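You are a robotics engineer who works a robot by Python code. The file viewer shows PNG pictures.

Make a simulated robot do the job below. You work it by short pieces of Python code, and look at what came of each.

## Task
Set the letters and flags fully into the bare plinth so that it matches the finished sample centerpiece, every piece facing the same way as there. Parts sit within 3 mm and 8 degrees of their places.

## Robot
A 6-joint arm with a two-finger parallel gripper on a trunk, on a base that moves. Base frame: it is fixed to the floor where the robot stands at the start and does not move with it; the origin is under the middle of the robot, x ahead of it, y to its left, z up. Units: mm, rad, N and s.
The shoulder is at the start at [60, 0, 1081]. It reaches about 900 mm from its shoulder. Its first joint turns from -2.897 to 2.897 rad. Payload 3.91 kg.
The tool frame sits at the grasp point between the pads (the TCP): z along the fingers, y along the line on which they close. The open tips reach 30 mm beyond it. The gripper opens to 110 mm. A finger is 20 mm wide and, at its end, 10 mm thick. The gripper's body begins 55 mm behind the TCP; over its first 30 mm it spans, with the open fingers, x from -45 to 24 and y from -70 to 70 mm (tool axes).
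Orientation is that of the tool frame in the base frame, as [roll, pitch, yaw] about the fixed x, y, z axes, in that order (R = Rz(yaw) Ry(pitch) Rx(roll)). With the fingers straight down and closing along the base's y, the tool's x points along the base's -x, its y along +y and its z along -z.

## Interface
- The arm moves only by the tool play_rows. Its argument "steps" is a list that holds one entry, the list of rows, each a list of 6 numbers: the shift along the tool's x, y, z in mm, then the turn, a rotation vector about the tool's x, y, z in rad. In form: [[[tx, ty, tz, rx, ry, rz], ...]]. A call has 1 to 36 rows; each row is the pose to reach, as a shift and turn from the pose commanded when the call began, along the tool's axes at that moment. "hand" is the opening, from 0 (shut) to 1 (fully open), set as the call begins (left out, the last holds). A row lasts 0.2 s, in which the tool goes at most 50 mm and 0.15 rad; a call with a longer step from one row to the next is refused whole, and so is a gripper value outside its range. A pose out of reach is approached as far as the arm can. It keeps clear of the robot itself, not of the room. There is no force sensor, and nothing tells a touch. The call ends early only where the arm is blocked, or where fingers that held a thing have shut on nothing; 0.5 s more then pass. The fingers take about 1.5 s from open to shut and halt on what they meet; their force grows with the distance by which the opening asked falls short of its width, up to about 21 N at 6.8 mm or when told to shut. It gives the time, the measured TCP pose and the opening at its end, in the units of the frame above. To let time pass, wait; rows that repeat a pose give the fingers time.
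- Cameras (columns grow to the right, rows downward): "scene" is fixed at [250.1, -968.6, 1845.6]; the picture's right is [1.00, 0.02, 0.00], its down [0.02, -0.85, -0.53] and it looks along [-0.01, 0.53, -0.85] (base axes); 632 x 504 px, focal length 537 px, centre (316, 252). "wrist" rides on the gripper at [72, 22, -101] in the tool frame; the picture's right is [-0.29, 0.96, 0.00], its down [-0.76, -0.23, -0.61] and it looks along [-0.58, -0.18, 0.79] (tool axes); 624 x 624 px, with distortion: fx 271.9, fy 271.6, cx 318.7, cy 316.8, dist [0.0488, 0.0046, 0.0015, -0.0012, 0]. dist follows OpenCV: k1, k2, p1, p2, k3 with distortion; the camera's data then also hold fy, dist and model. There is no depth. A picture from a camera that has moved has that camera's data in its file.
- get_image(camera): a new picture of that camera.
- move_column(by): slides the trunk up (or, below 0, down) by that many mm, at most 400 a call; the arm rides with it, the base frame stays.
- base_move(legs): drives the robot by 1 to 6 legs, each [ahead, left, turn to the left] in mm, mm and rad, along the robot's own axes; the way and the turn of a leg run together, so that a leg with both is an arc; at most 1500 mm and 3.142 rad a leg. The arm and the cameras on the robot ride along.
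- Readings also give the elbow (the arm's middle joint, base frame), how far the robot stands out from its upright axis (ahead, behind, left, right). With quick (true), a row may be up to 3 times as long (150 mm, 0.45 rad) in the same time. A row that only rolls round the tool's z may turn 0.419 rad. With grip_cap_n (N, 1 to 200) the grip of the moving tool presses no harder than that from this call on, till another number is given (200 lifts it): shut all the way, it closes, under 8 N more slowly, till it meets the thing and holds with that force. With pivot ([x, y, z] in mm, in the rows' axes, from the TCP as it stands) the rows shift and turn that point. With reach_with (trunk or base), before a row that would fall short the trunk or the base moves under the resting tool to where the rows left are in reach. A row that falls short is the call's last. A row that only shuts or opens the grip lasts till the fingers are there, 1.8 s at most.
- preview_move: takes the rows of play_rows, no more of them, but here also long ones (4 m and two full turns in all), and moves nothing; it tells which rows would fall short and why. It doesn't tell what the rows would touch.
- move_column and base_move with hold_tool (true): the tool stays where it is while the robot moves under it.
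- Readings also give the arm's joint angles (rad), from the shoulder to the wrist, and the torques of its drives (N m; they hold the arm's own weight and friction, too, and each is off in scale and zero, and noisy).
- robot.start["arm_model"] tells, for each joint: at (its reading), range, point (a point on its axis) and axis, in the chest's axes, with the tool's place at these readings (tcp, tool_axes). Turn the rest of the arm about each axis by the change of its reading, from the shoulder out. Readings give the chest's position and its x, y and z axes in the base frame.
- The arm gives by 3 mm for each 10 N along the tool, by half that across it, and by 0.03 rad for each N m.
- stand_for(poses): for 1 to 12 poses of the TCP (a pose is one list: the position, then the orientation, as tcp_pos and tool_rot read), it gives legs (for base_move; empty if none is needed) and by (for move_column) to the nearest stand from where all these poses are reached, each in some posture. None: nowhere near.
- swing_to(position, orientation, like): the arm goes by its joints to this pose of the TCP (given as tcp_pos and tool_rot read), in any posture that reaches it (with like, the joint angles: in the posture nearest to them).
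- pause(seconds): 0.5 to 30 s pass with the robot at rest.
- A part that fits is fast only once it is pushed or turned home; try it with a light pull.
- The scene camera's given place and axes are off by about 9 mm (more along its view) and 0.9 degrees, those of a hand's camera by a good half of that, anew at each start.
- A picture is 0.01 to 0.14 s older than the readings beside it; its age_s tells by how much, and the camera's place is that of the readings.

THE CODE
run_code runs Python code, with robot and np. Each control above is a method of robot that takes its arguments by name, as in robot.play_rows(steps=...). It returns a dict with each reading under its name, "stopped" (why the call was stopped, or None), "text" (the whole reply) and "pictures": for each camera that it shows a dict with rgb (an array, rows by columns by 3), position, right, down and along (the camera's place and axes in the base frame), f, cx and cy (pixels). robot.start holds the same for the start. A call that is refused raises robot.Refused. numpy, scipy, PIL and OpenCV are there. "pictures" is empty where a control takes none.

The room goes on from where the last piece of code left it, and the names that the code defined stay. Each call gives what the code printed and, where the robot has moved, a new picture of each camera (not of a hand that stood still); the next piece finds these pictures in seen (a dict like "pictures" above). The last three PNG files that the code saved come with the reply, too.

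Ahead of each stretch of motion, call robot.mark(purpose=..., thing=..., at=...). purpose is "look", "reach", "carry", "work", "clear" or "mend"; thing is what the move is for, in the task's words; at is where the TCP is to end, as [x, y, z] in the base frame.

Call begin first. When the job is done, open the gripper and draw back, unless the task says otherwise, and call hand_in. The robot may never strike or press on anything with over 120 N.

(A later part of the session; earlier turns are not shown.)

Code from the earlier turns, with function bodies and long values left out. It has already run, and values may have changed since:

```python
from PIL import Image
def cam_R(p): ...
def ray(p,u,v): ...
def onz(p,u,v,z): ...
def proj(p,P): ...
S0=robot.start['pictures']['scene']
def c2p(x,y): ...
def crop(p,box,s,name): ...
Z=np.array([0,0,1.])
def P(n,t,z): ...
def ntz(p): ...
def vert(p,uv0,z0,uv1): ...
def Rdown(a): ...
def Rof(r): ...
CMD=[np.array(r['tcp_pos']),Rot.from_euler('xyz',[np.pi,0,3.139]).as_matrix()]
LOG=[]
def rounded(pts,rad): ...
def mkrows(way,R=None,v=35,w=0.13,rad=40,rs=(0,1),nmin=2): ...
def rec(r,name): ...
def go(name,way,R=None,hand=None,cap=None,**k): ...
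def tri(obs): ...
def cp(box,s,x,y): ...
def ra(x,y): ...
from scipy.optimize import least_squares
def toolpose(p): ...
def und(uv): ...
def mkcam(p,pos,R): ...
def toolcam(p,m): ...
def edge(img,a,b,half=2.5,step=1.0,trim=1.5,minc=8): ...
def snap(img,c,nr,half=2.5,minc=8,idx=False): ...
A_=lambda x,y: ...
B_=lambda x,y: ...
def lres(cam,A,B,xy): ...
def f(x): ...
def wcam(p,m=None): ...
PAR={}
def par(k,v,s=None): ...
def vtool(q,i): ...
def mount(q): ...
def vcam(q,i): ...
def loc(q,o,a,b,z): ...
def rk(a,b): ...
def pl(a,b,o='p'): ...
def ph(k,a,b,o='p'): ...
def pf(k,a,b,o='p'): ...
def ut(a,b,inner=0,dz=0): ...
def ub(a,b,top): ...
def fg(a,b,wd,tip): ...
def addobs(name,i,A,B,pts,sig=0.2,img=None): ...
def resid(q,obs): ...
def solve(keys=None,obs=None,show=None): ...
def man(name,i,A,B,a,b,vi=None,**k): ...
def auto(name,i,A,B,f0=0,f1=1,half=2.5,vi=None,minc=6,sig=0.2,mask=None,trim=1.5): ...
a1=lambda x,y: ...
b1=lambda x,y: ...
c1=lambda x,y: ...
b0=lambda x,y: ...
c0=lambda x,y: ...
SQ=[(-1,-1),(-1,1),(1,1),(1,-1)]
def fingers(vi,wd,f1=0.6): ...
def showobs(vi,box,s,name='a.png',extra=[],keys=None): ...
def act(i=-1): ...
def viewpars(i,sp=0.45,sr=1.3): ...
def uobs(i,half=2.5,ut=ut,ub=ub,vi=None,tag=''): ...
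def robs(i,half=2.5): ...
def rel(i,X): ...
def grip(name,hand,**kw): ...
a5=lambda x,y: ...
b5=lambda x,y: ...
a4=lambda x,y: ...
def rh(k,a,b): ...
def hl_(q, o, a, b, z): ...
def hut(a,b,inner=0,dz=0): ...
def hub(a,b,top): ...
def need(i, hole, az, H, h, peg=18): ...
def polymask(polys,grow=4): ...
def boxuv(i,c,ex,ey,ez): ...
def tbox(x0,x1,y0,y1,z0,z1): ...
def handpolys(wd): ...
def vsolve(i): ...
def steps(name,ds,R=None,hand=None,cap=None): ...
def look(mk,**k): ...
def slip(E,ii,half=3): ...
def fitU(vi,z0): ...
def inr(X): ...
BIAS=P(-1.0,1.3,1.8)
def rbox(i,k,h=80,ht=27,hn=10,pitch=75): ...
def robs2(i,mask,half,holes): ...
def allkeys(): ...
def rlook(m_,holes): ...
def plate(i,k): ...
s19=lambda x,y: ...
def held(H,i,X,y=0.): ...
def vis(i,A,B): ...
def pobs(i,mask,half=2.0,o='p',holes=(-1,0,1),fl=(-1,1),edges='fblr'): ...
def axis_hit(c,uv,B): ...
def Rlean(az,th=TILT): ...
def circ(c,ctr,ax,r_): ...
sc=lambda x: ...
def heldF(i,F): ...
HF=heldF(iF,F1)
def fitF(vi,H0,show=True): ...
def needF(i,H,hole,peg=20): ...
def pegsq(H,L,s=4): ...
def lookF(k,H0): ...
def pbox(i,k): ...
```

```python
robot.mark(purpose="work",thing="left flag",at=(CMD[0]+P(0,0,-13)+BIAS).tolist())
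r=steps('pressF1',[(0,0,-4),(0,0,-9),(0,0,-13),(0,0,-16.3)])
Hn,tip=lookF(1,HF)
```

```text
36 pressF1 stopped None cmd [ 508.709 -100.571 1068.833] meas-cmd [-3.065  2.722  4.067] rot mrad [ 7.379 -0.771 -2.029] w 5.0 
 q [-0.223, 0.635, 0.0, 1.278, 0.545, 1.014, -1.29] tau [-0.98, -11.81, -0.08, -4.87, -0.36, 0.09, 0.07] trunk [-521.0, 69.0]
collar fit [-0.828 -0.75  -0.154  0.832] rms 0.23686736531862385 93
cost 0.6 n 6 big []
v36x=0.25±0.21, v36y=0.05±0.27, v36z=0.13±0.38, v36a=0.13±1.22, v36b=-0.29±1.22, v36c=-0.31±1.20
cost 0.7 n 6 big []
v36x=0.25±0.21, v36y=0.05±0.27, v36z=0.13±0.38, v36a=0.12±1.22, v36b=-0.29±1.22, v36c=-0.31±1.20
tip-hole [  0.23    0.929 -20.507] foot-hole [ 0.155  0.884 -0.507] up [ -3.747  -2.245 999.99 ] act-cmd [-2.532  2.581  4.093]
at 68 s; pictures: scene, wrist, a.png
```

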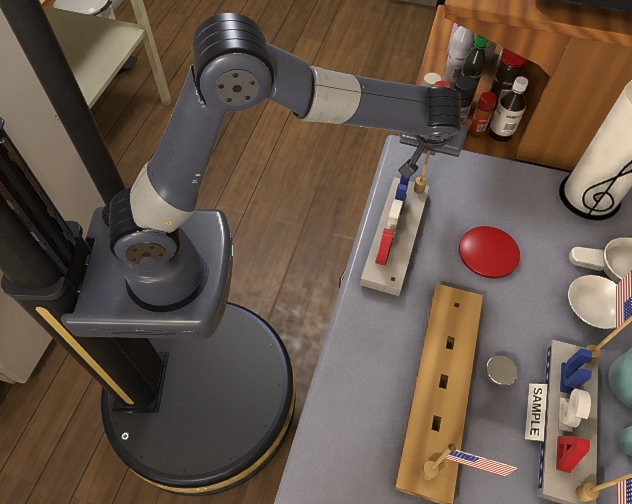

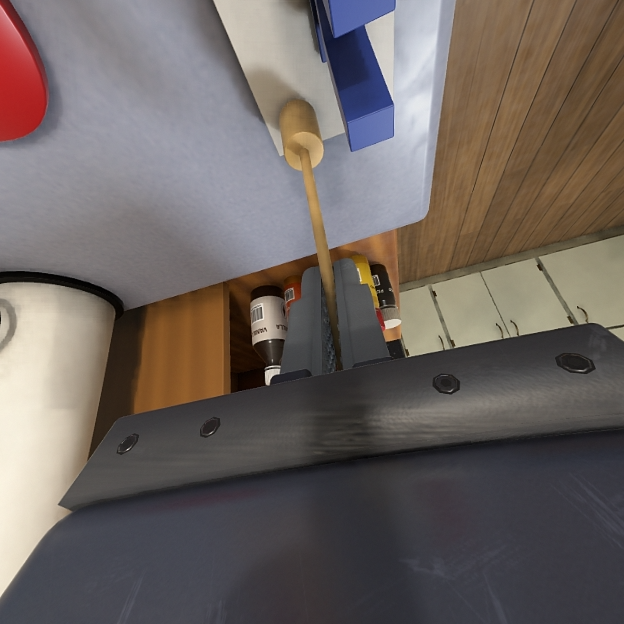

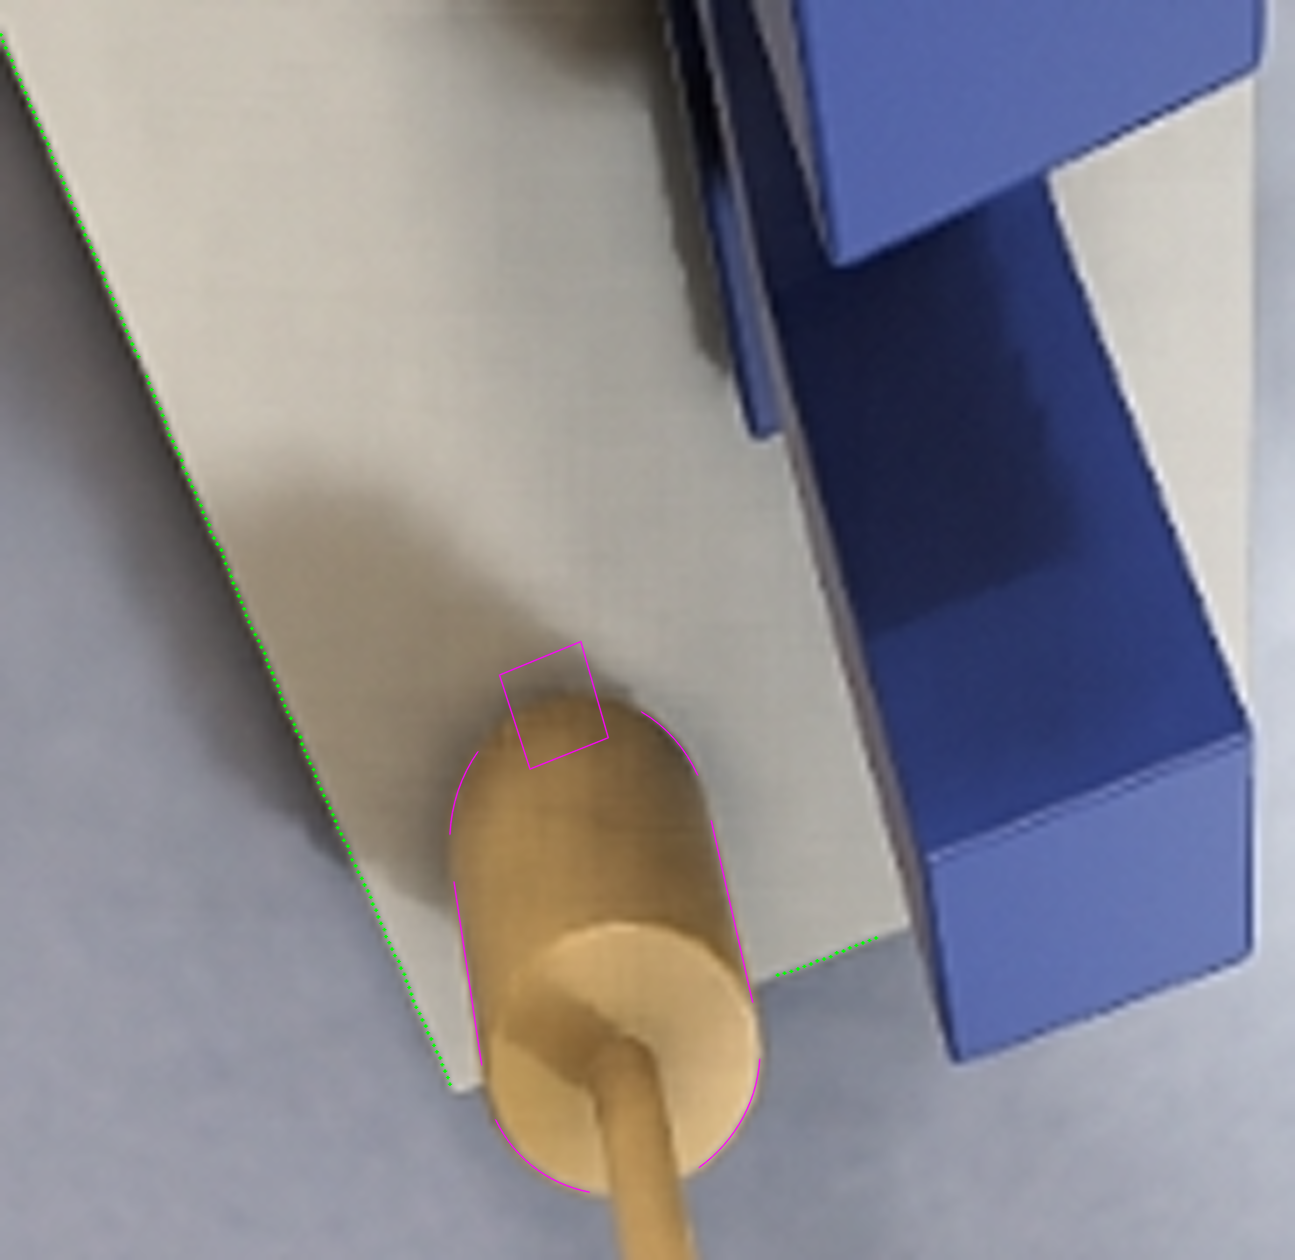

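```python
robot.mark(purpose="clear",thing="left flag",at=(CMD[0]+P(0,0,3)+BIAS).tolist())
r=steps('relF1',[(0,0,1.5),(0,0,2.5),(0,0,3),(0,0,3.3)],hand=29/110)
if r['width']<22: r=grip('relF1b',29/110)
assert r['width']>22
F2=loc(PAR,'r',0,-155,PAR['rz']); Rg=Rlean(180+PAR['ra']); tg=F2+136*Z-P(-1.0,1.8,1.6); c=ntz(CMD[0]); g=ntz(tg)
way=[P(c[0]-3,c[1]-90,1120),P(g[0]-105,g[1],1120),tg]
kw=dict(v=42,w=.13,rad=65,rs=(.14,.85))
rows,_,_=mkrows(way,Rg,**kw); pv=robot.preview_move(steps=[rows])['text']; print(len(rows),pv)
assert 'every row' in pv
robot.mark(purpose="reach",thing="right flag",at=(F2+136*Z).tolist())
r=go('atF2',way,Rg,**kw)
i=len(LOG)-1; viewpars(i); m_=polymask(handpolys(29)+[rbox(i,-1,30,12,12,155),rbox(i,-1,170,3,3,155)],3); rlook(m_,[-1,0]); print('tcp-foot',ntz(vtool(PAR,i)[0]-F2))
c=vcam(PAR,i)
showobs(i,(255,85,395,380),5,extra=[circ(c,F2,Z,12),circ(c,F2+30*Z,Z,12),proj(c,[F2+h*Z for h in np.linspace(30,170,20)]),proj(c,[loc(PAR,'r',a,-155,PAR['rz']+h) for a,h in((3,112),(90,112),(90,167))])])
```

```text
37 relF1 stopped None cmd [ 508.709 -100.571 1072.133] meas-cmd [-2.687  3.239  0.867] rot mrad [-0.615 -0.493  1.973] w 28.8 
 q [-0.225, 0.637, 0.0, 1.271, 0.534, 1.021, -1.286] tau [-0.42, -15.3, -0.05, -7.58, 0.49, -0.28, -0.05] trunk [-521.0, 69.0]
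19 every row is in reach
rows 19
38 atF2 stopped None cmd [ 625.575 -664.874 1072.096] meas-cmd [-0.732  0.146  3.404] rot mrad [ 2.255  1.587 -2.58 ] w 28.8 
 q [0.723, 0.672, 0.0, 1.211, 0.314, 0.806, -0.621] tau [-1.12, -16.37, -0.09, -7.77, 0.27, -0.65, -0.01] trunk [-521.0, 69.0]
cost 5.7 n 22 big []
v38x=0.19±0.14, v38y=0.45±0.16, v38z=-1.00±0.15, v38a=0.23±0.96, v38b=-0.33±1.10, v38c=1.00±0.63
cost 5.8 n 22 big []
v38x=0.19±0.14, v38y=0.45±0.16, v38z=-1.01±0.15, v38a=0.26±0.96, v38b=-0.31±1.10, v38c=0.99±0.63
tcp-foot [  0.117  -0.925 136.538]
at 74 s; pictures: scene, wrist, a.png
```

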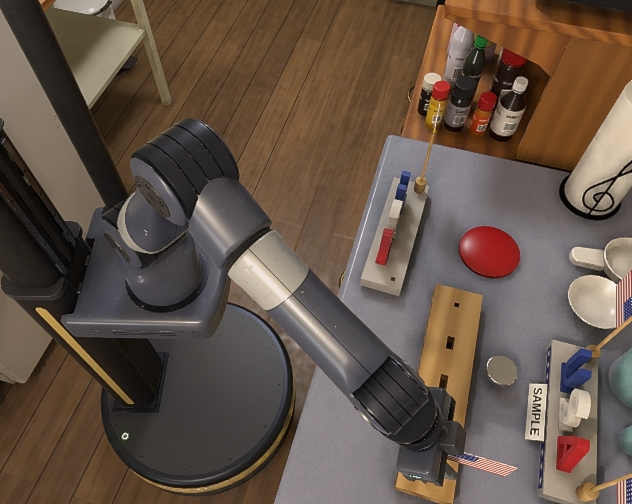

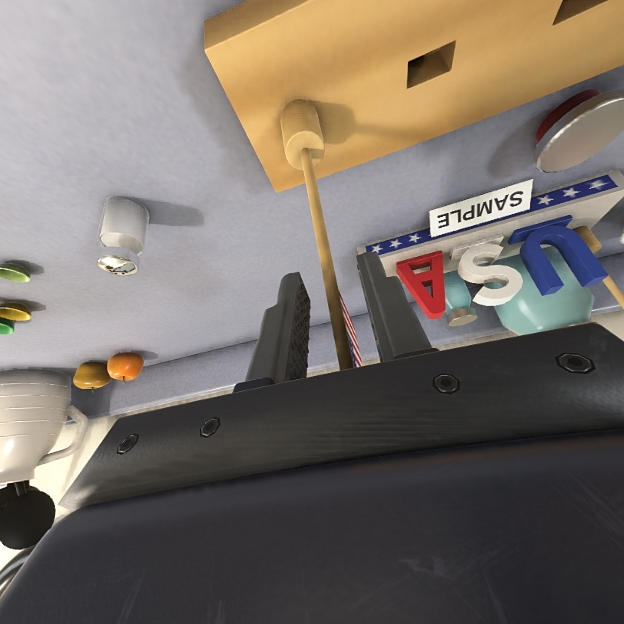

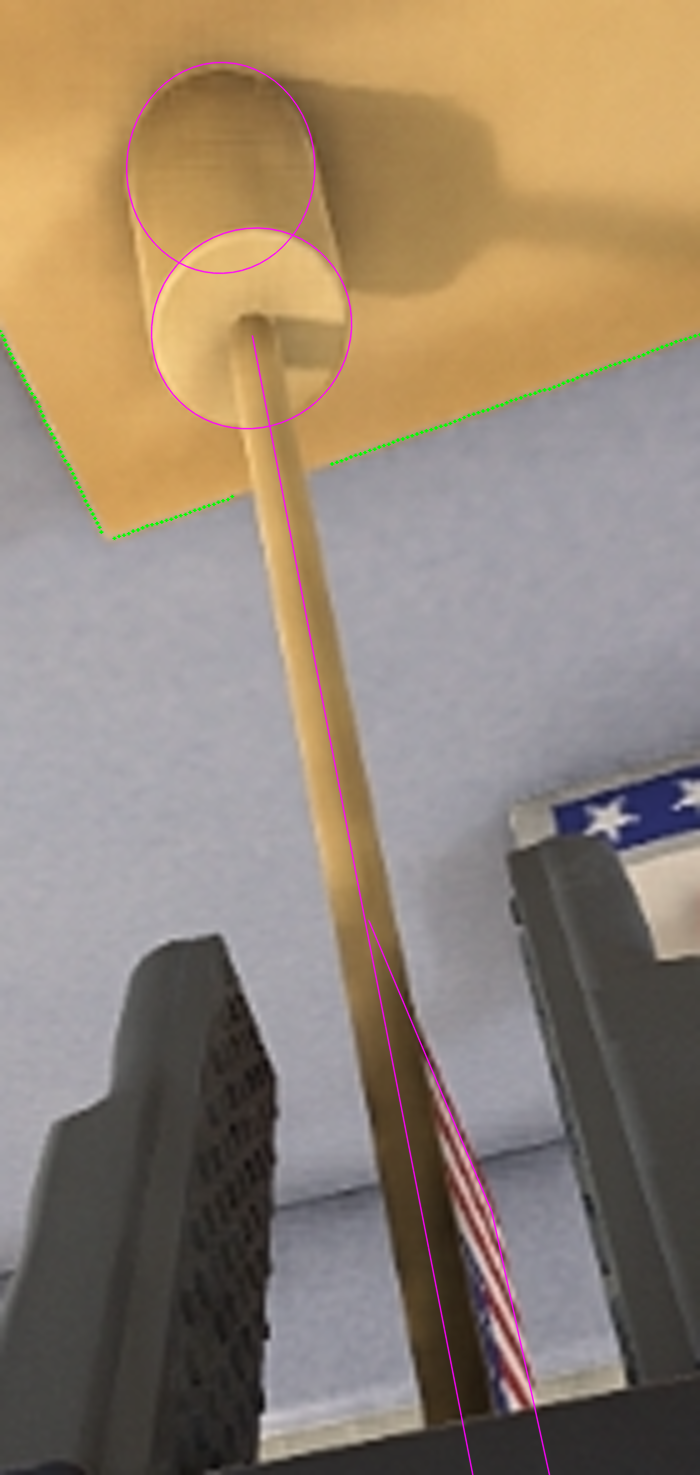

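```python
r=steps('gF2',[(0,.7,0)],hand=0)
if r['width']>8: r=grip('gF2b',0)
assert 3.5<r['width']<7
iF=len(LOG)-1; viewpars(iF); rlook(m_,[-1,0]); print('tcp-foot',ntz(vtool(PAR,iF)[0]-F2))
HF=heldF(iF,F2); print(HF); HF['foot'][1]=-0.2; HF['up'][1]=0.0015
Rg=Rlean(90+PAR['pa']); H2=pf(-1,0,0)(PAR); tg=H2+26*Z-Rg@HF['foot']-P(-1.2,1.3,1.3); c=ntz(CMD[0]); g=ntz(tg)
way=[P(c[0],c[1],c[2]+28),P(c[0],c[1],c[2]+62),P(g[0]+3,g[1]-5,c[2]+56),tg]
kw=dict(v=32,w=.13,rad=60,rs=(.13,.9))
rows,_,_=mkrows(way,Rg,**kw); pv=robot.preview_move(steps=[rows])['text']; print(len(rows),pv)
assert 'every row' in pv
robot.mark(purpose="carry",thing="right flag",at=(tg+BIAS).tolist())
r=go('hovF2',way,Rg,**kw); act()
Hn,tip=lookF(-1,HF)
```

```text
39 gF2 stopped None cmd [ 625.575 -664.174 1072.096] meas-cmd [-1.475  1.42   2.004] rot mrad [-1.375  1.603  0.33 ] w 4.8 
 q [0.719, 0.67, 0.0, 1.215, 0.309, 0.803, -0.616] tau [-1.19, -15.56, -0.22, -6.77, 0.25, -0.41, 0.02] trunk [-521.0, 69.0]
cost 3.0 n 22 big []
v39x=0.18±0.14, v39y=-0.18±0.16, v39z=0.46±0.14, v39a=0.74±0.96, v39b=-1.10±1.10, v39c=-0.62±0.63
cost 3.0 n 22 big []
v39x=0.18±0.14, v39y=-0.18±0.16, v39z=0.46±0.14, v39a=0.76±0.96, v39b=-1.08±1.10, v39c=-0.65±0.63
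tcp-foot [ -0.01    0.406 136.913]
{'foot': array([ 68.39 ,  -0.329, 118.609]), 'up': array([-0.5  , -0.001, -0.866])}
18 every row is in reach
rows 18
40 hovF2 stopped None cmd [ 499.929 -333.378 1099.57 ] meas-cmd [-1.124  1.344  0.43 ] rot mrad [ 1.581 -0.567  1.973] w 4.8 
 q [-0.173, 0.572, 0.0, 1.288, -0.463, 1.538, 2.115] tau [-0.16, -13.68, 0.01, -7.36, -0.56, 0.15, -0.03] trunk [-521.0, 69.0]
act [ 498.918 -333.291 1099.537] d [-1.011  0.087 -0.033] [0.55  0.53  2.672]
collar fit [ 0.223  0.07  -0.087  0.755] rms 0.15159218704251873 93
cost 4.0 n 14 big []
v40x=-0.34±0.20, v40y=-0.06±0.23, v40z=0.40±0.25, v40a=0.02±1.15, v40b=0.71±1.15, v40c=1.42±1.07
cost 5.4 n 14 big []
v40x=-0.31±0.20, v40y=-0.11±0.23, v40z=0.28±0.28, v40a=-0.22±1.18, v40b=0.76±1.16, v40c=0.99±1.17
tip-hole [-0.202 -0.941  5.182] foot-hole [-0.167 -0.912 25.182] up [  1.707   1.44  999.998] act-cmd [-1.341  0.524  0.482]
at 79 s; pictures: scene, wrist, a.png
```

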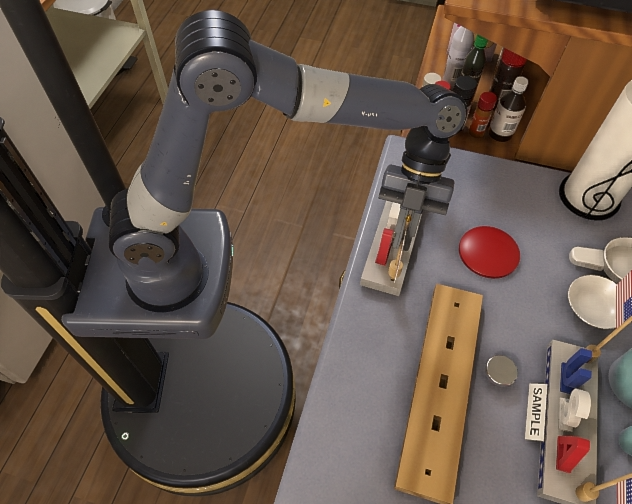

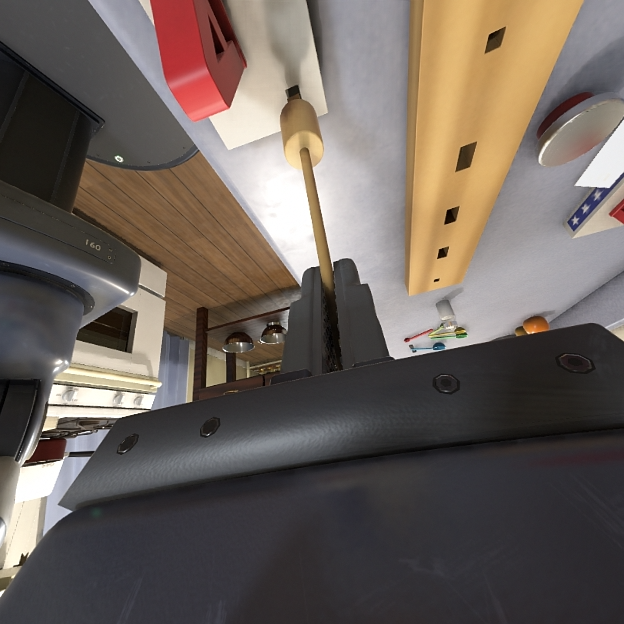

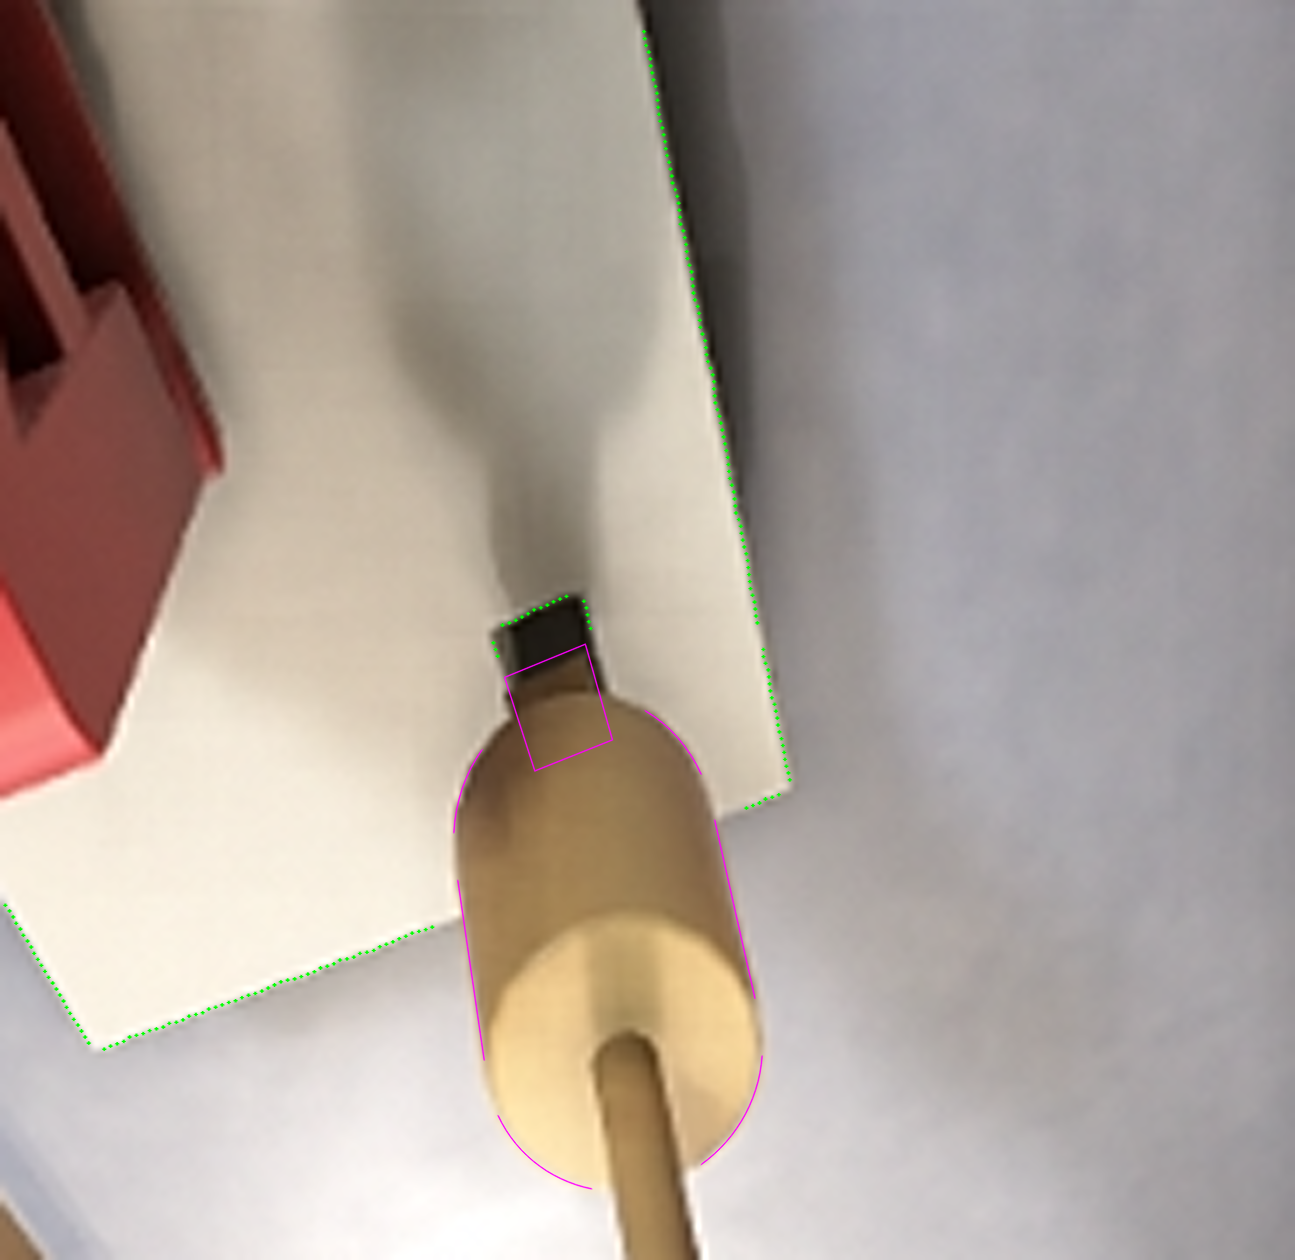

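```python
robot.mark(purpose="carry",thing="right flag",at=(CMD[0]+P(.3,.8,-25)+BIAS).tolist())
r=steps('lowF2',[(.3,.8,-2.5),(.3,.8,-5)])
Hn,tip=lookF(-1,HF)
```

```text
41 lowF2 stopped None cmd [ 500.229 -332.578 1094.57 ] meas-cmd [-1.221  1.324  1.03 ] rot mrad [-1.383  0.562 -1.62 ] w 4.8 
 q [-0.176, 0.579, 0.0, 1.292, -0.461, 1.532, 2.124] tau [-0.86, -13.72, 0.01, -7.47, -0.56, 0.16, 0.01] trunk [-521.0, 69.0]
collar fit [ 0.23   0.041 -0.086  0.758] rms 0.154051093908919 94
cost 3.1 n 10 big []
v41x=0.06±0.20, v41y=0.41±0.24, v41z=-0.28±0.24, v41a=0.66±1.15, v41b=-0.16±1.17, v41c=1.02±1.07
cost 3.1 n 10 big []
v41x=0.06±0.20, v41y=0.41±0.24, v41z=-0.26±0.24, v41a=0.64±1.15, v41b=-0.15±1.16, v41c=0.97±1.06
tip-hole [-0.288  0.53   1.161] foot-hole [-0.239  0.586 21.161] up [  2.446   2.819 999.993] act-cmd [-1.612  1.412  1.461]
at 80 s; pictures: scene, wrist, a.png
```

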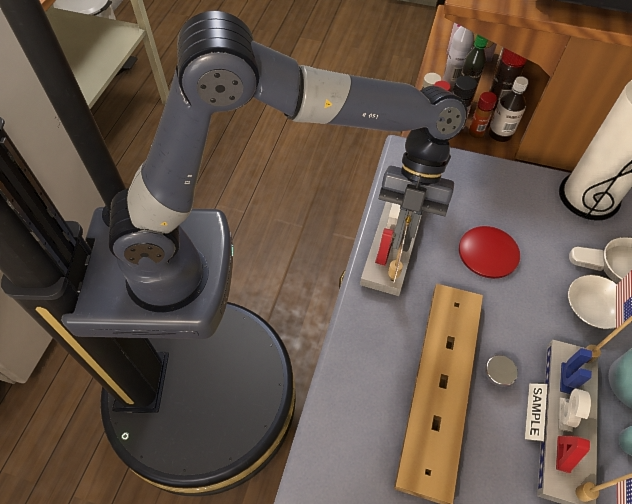

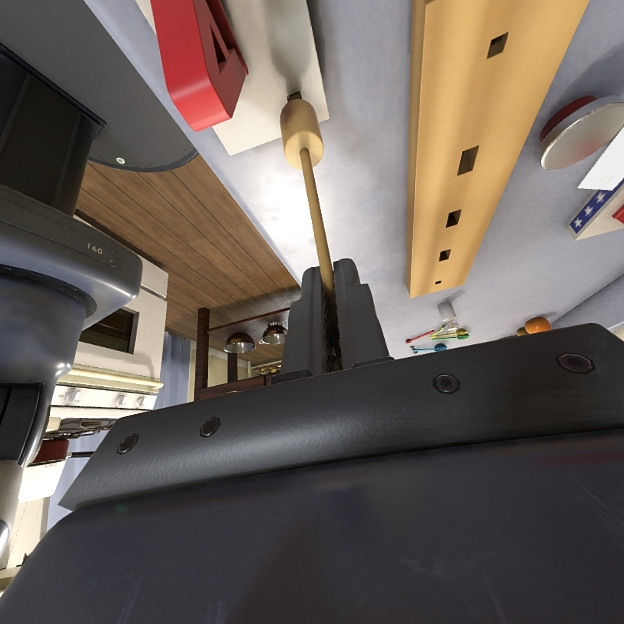

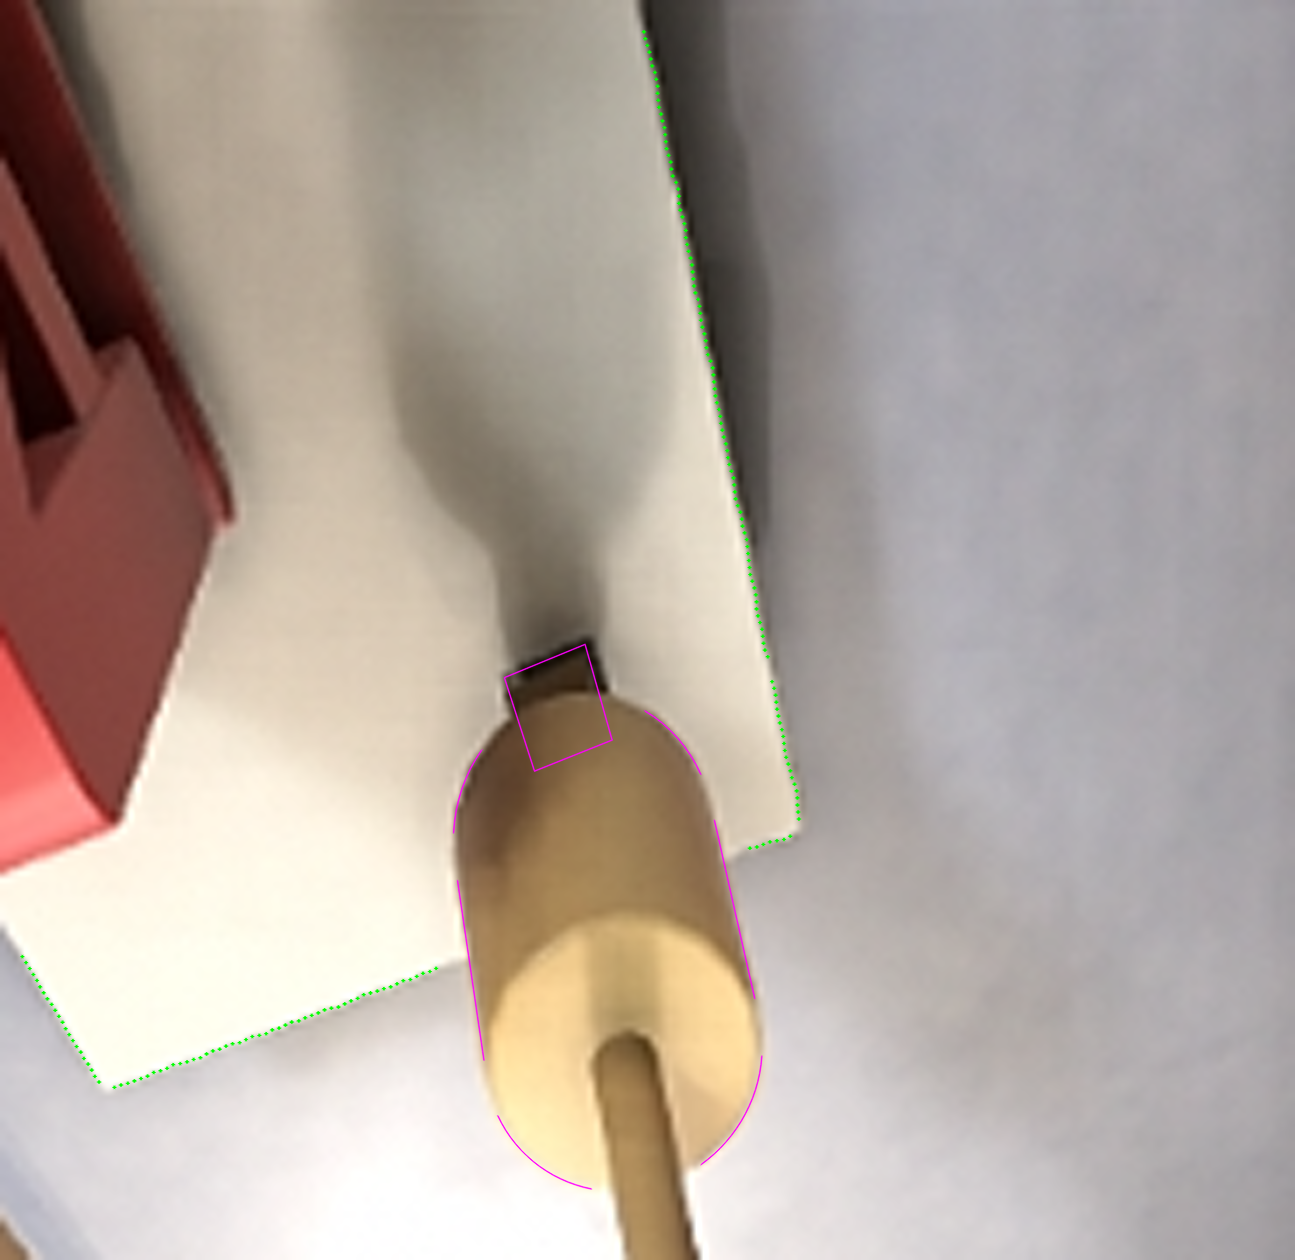

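```python
r=steps('inF2',[(.25,-.3,-1),(.25,-.3,-4),(.25,-.3,-7.5)])
Hn,tip=lookF(-1,HF)
if tip[2]<-5.3 and np.linalg.norm(Hn['foot']-HF['foot'])<0.9 and r['joint torques'][1]<-12:
    robot.mark(purpose="work",thing="right flag",at=(CMD[0]+P(0,0,-13.5)+BIAS).tolist())
    r=steps('pressF2',[(0,0,-4),(0,0,-9),(0,0,-13.3),(0,0,-16.8)])
    Hn,tip=lookF(-1,HF)
```

```text
42 inF2 stopped None cmd [ 500.479 -332.878 1087.07 ] meas-cmd [-0.235  0.509  1.03 ] rot mrad [-1.352  1.427 -2.12 ] w 4.8 
 q [-0.173, 0.588, 0.0, 1.302, -0.461, 1.515, 2.131] tau [-0.03, -14.09, 0.08, -7.64, -0.56, 0.21, -0.03] trunk [-521.0, 69.0]
collar fit [ 0.247 -0.14  -0.067  0.805] rms 0.20960761706710185 92
cost 4.5 n 10 big []
v42x=-0.40±0.20, v42y=0.10±0.24, v42z=0.38±0.23, v42a=0.38±1.15, v42b=0.60±1.17, v42c=1.51±1.05
cost 4.4 n 10 big []
v42x=-0.40±0.20, v42y=0.10±0.24, v42z=0.37±0.23, v42a=0.35±1.15, v42b=0.61±1.17, v42c=1.42±1.05
tip-hole [ 0.038 -0.18  -6.266] foot-hole [ 0.137 -0.114 13.733] up [  4.925   3.285 999.982] act-cmd [-1.148  1.075  1.532]
43 pressF2 stopped None cmd [ 500.479 -332.878 1070.27 ] meas-cmd [-1.093  2.141  5.53 ] rot mrad [-1.382  0.563 -3.62 ] w 4.8 
 q [-0.175, 0.604, 0.0, 1.321, -0.463, 1.482, 2.147] tau [-0.85, -10.85, -0.1, -5.2, -0.14, -0.43, 0.01] trunk [-521.0, 69.0]
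collar fit [ 0.313 -0.265 -0.125  0.627] rms 0.3009821099710407 94
cost 3.1 n 10 big []
v43x=-0.06±0.18, v43y=-0.22±0.23, v43z=-0.00±0.21, v43a=-0.17±1.15, v43b=-0.02±1.19, v43c=1.41±1.03
cost 3.0 n 10 big []
v43x=-0.06±0.18, v43y=-0.22±0.23, v43z=-0.01±0.21, v43a=-0.18±1.15, v43b=-0.01±1.19, v43c=1.38±1.04
tip-hole [ -0.      0.094 -19.518] foot-hole [0.077 0.166 0.482] up [  3.864   3.628 999.986] act-cmd [-1.353  1.402  5.081]
at 82 s; pictures: scene, wrist, a.png
```

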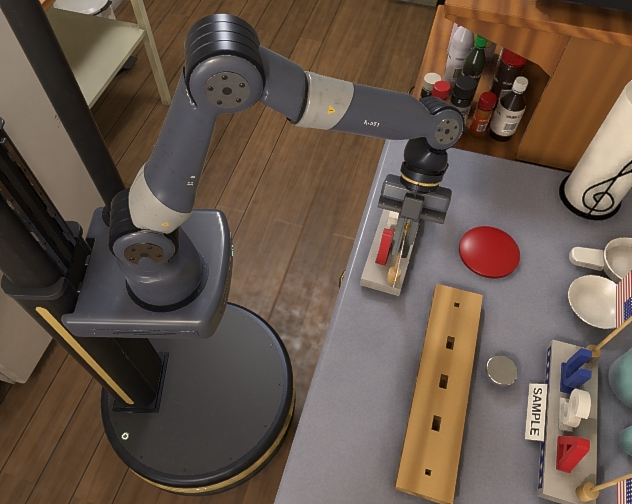

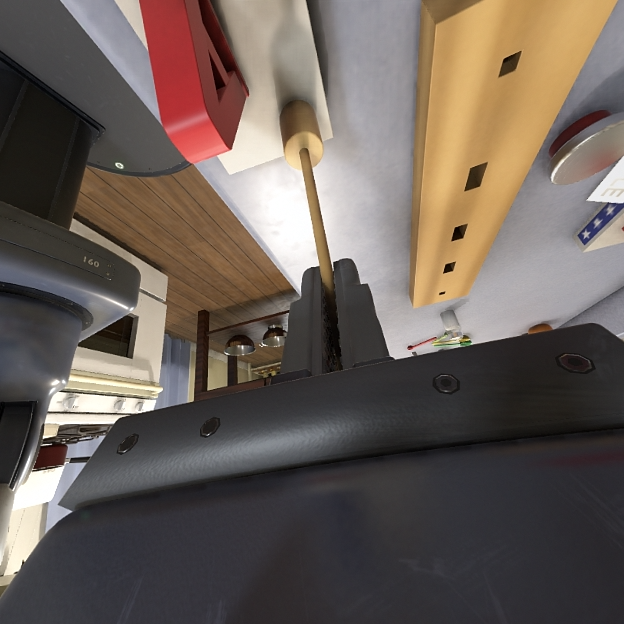

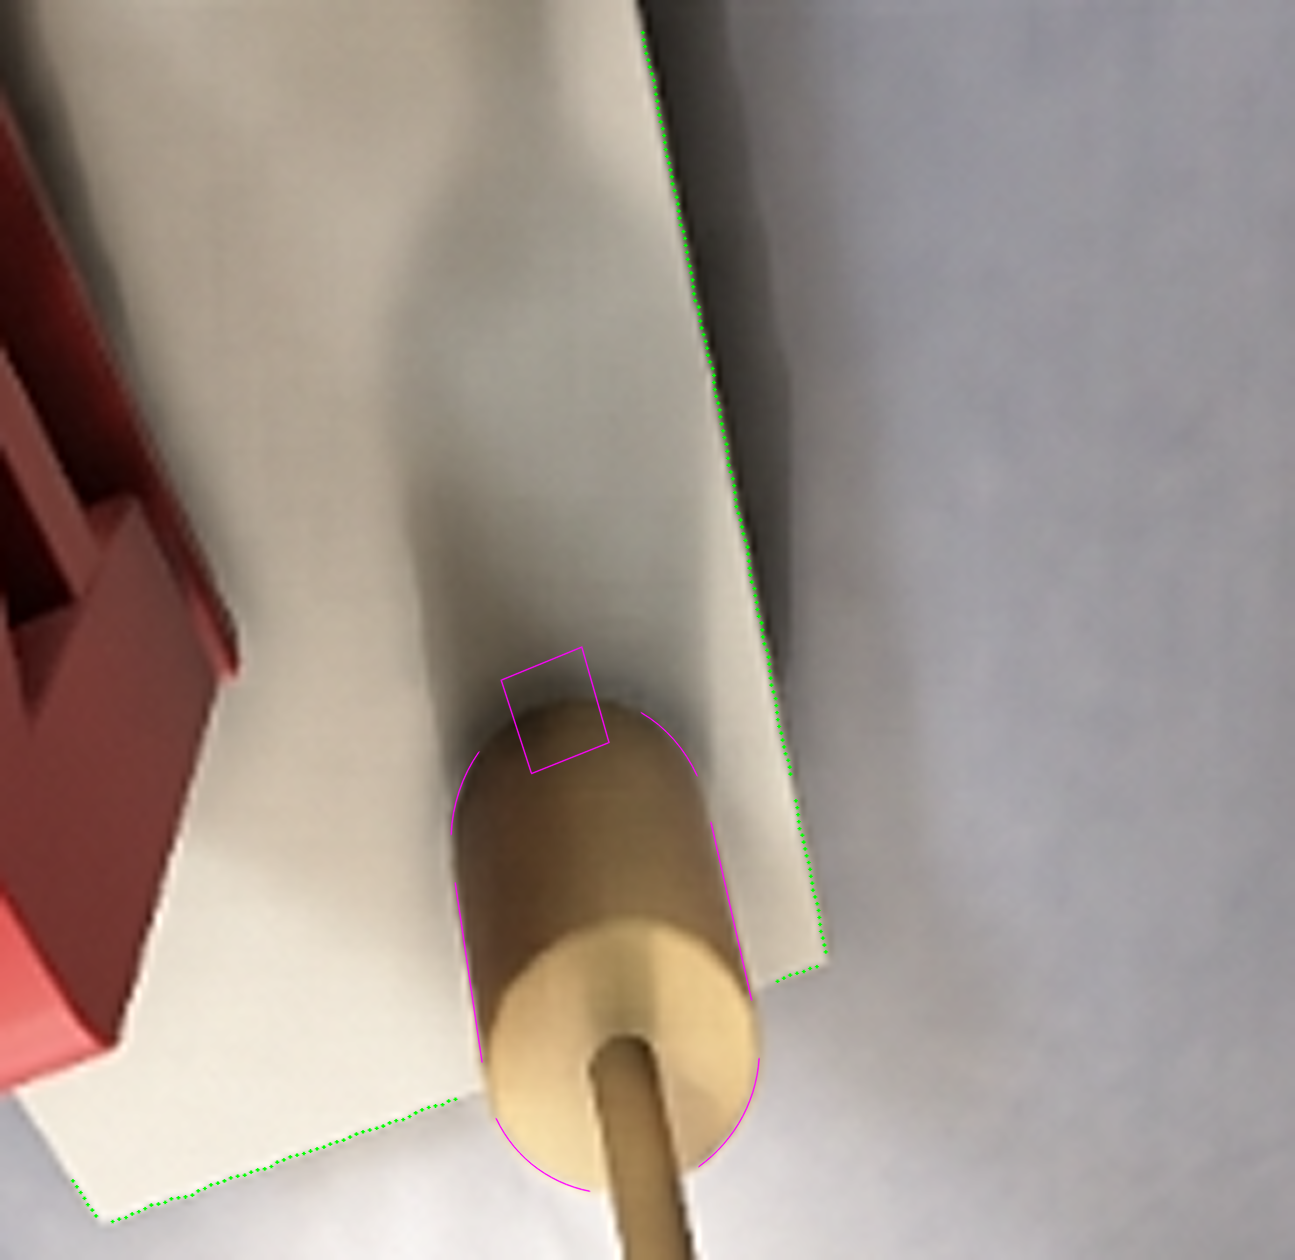

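```python
robot.mark(purpose="clear",thing="right flag",at=(CMD[0]+P(0,0,3)+BIAS).tolist())
r=steps('relF2',[(0,0,1.5),(0,0,2.5),(0,0,3),(0,0,3.3)],hand=40/110)
if r['width']<22: r=grip('relF2b',40/110)
assert r['width']>22
c=ntz(CMD[0]); tg=P(385,-235,1170); Rg=Rlean(185,22)
way=[P(c[0]+1,c[1]+26,1140),P(c[0]+1,c[1]+45,1190),tg]
kw=dict(v=32,w=.14,rad=50,rs=(.42,1))
rows,_,_=mkrows(way,Rg,**kw); pv=robot.preview_move(steps=[rows])['text']; print(len(rows),pv)
assert 'every row' in pv
robot.mark(purpose="clear",thing="right flag",at=tg.tolist())
r=go('end',way,Rg,hand=1.0,**kw)
Image.fromarray(LOG[-1]['w']['rgb']).crop((40,40,624,440)).resize((1752,1200),Image.BICUBIC).rotate(180).save('a.png')
```

```text
44 relF2 stopped None cmd [ 500.479 -332.878 1073.57 ] meas-cmd [0.037 1.412 1.13 ] rot mrad [-1.382  0.563 -3.62 ] w 39.7 
 q [-0.175, 0.606, 0.0, 1.321, -0.464, 1.482, 2.147] tau [-0.37, -14.49, -0.13, -6.95, -0.56, 0.16, -0.03] trunk [-521.0, 69.0]
23 every row is in reach
rows 23
45 end stopped None cmd [ 385. -235. 1170.] meas-cmd [-2.055  2.158  2.6  ] rot mrad [ 2.741 -3.805 -0.593] w 110.0 
 q [-0.407, 0.044, 0.0, 1.691, -0.234, 1.087, 0.66] tau [-0.89, -5.77, -0.11, -8.42, -0.33, -0.49, -0.02] trunk [-521.0, 69.0]
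at 88 s; pictures: scene, wrist, a.png
```

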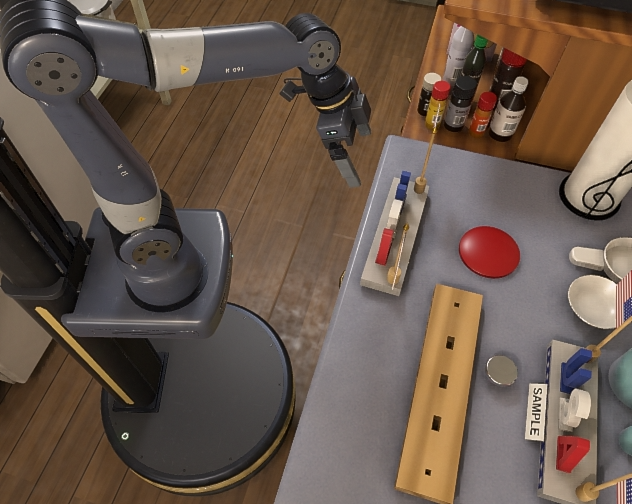

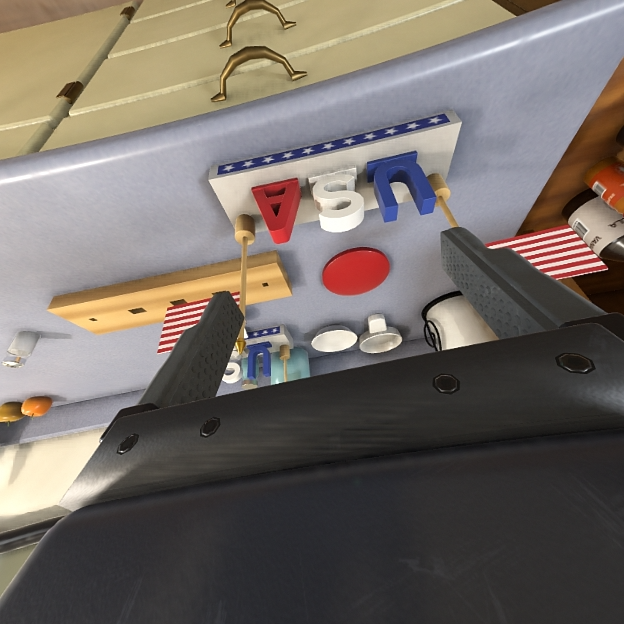

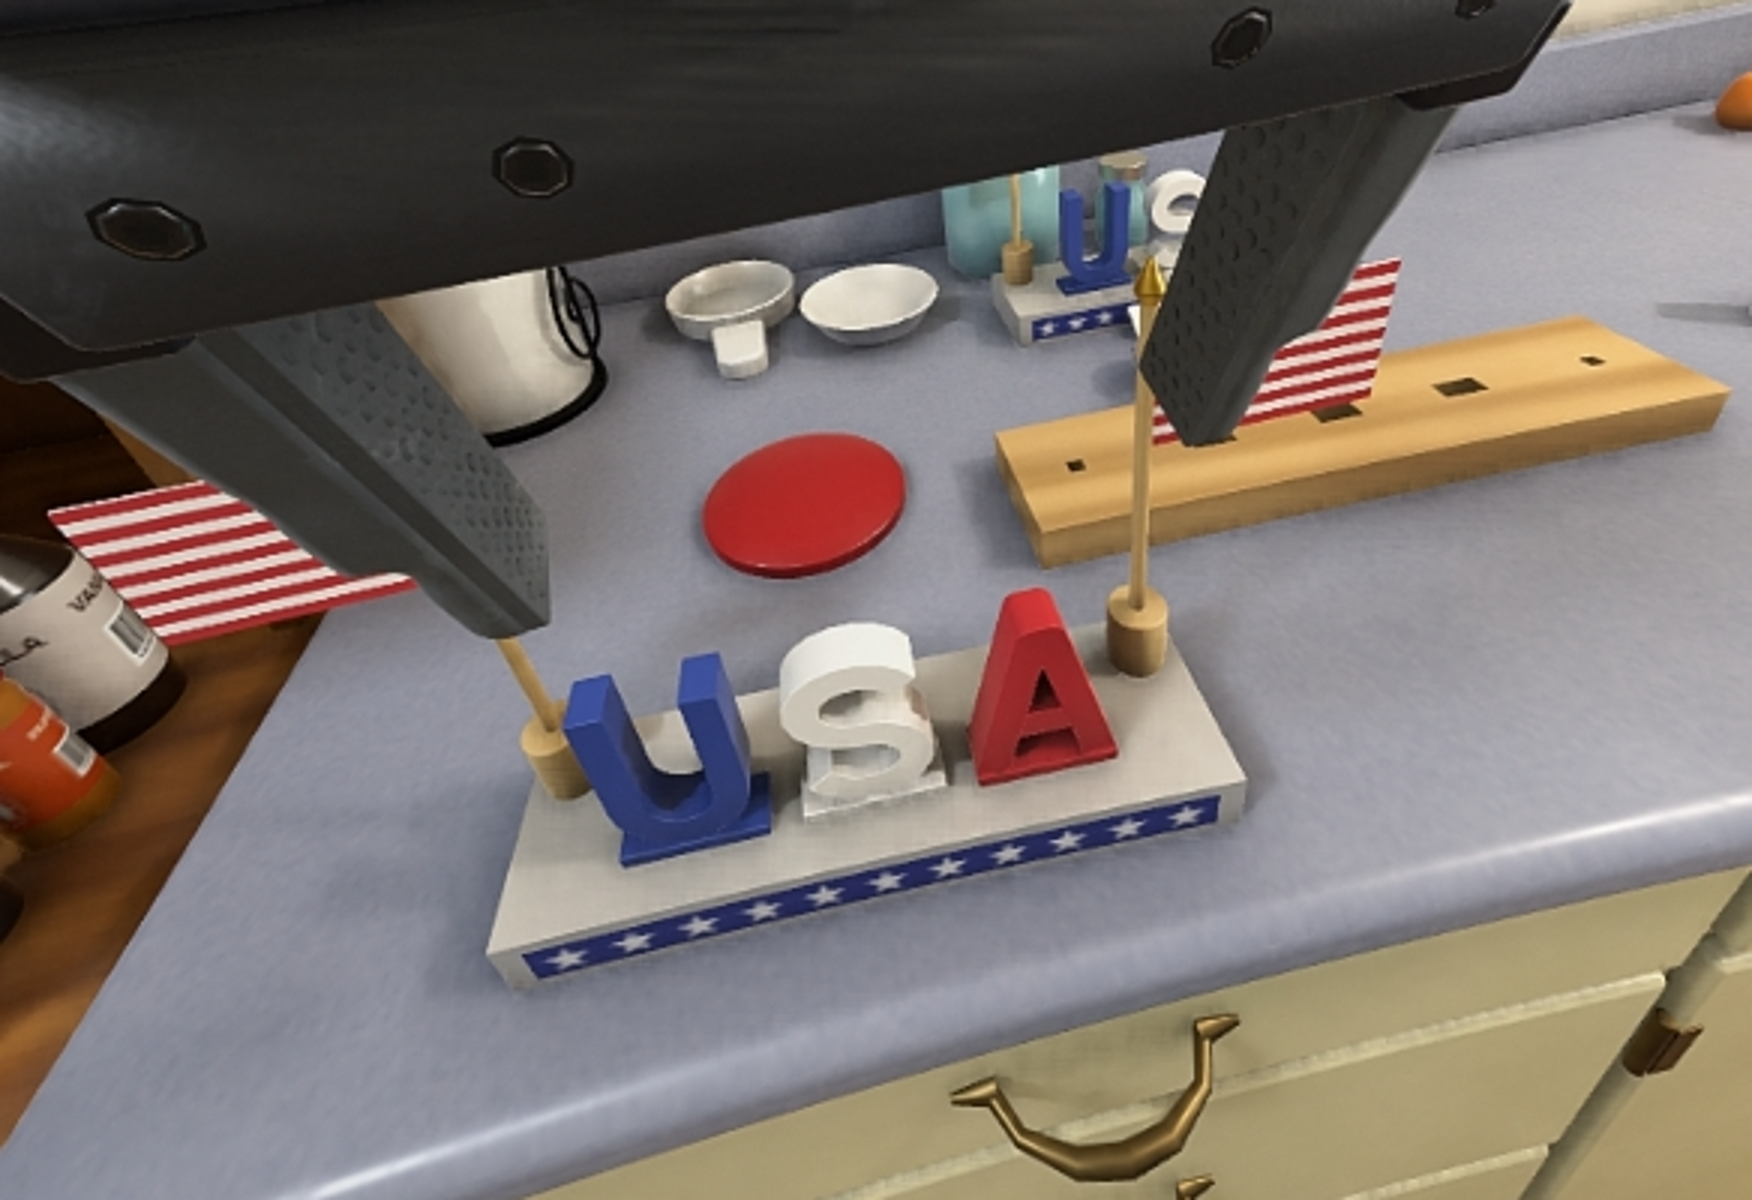

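```python
i=len(LOG)-1; viewpars(i); c=vcam(PAR,i)
m=polymask(handpolys(110)+[pbox(i,k) for k in(-1,0,1)]+[np.r_[circ(c,pf(k,0,0)(PAR),Z,12),circ(c,pf(k,0,0)(PAR)+30*Z,Z,12)] for k in(-1,1)],3)
pobs(i,m,1.2,holes=(),fl=(),edges='blr'); vsolve(i); c=vcam(PAR,i); pz=PAR['pz']; ex=[]
for k in(-1,0,1): ex.append(proj(c,[loc(PAR,'p',-12-10.5,66*k+b*27,pz+z) for b,z in((-1,5),(-1,0),(1,0),(1,5))]))
ex.append(proj(c,[loc(PAR,'p',-12+a*9,66+b*24,pz+78.4) for a,b in SQ+SQ[:1]]))
for k in(-1,1):
    B=pf(k,0,0)(PAR); ex+=[circ(c,B+30*Z,Z,12),proj(c,[B+30*Z,B+110*Z,B+187*Z]),proj(c,[loc(PAR,'p',20,k*(117+a),pz+h) for a,h in((3,112),(92,112),(92,167),(3,167))])]
showobs(i,(140,95,624,375),4,extra=ex)
d=np.abs(LOG[i]['s']['rgb'].astype(float)-S0['rgb']).mean(2); Image.fromarray(np.clip(d*3,0,255).astype(np.uint8)).crop((270,0,632,504)).resize((724,1008)).save('b.png')
```

```text
cost 0.5 n 8 big []
v45x=-0.12±0.32, v45y=0.13±0.31, v45z=-0.08±0.25, v45a=0.49±0.98, v45b=0.29±1.05, v45c=-0.11±1.20
at 88 s; pictures: a.png, b.png
```

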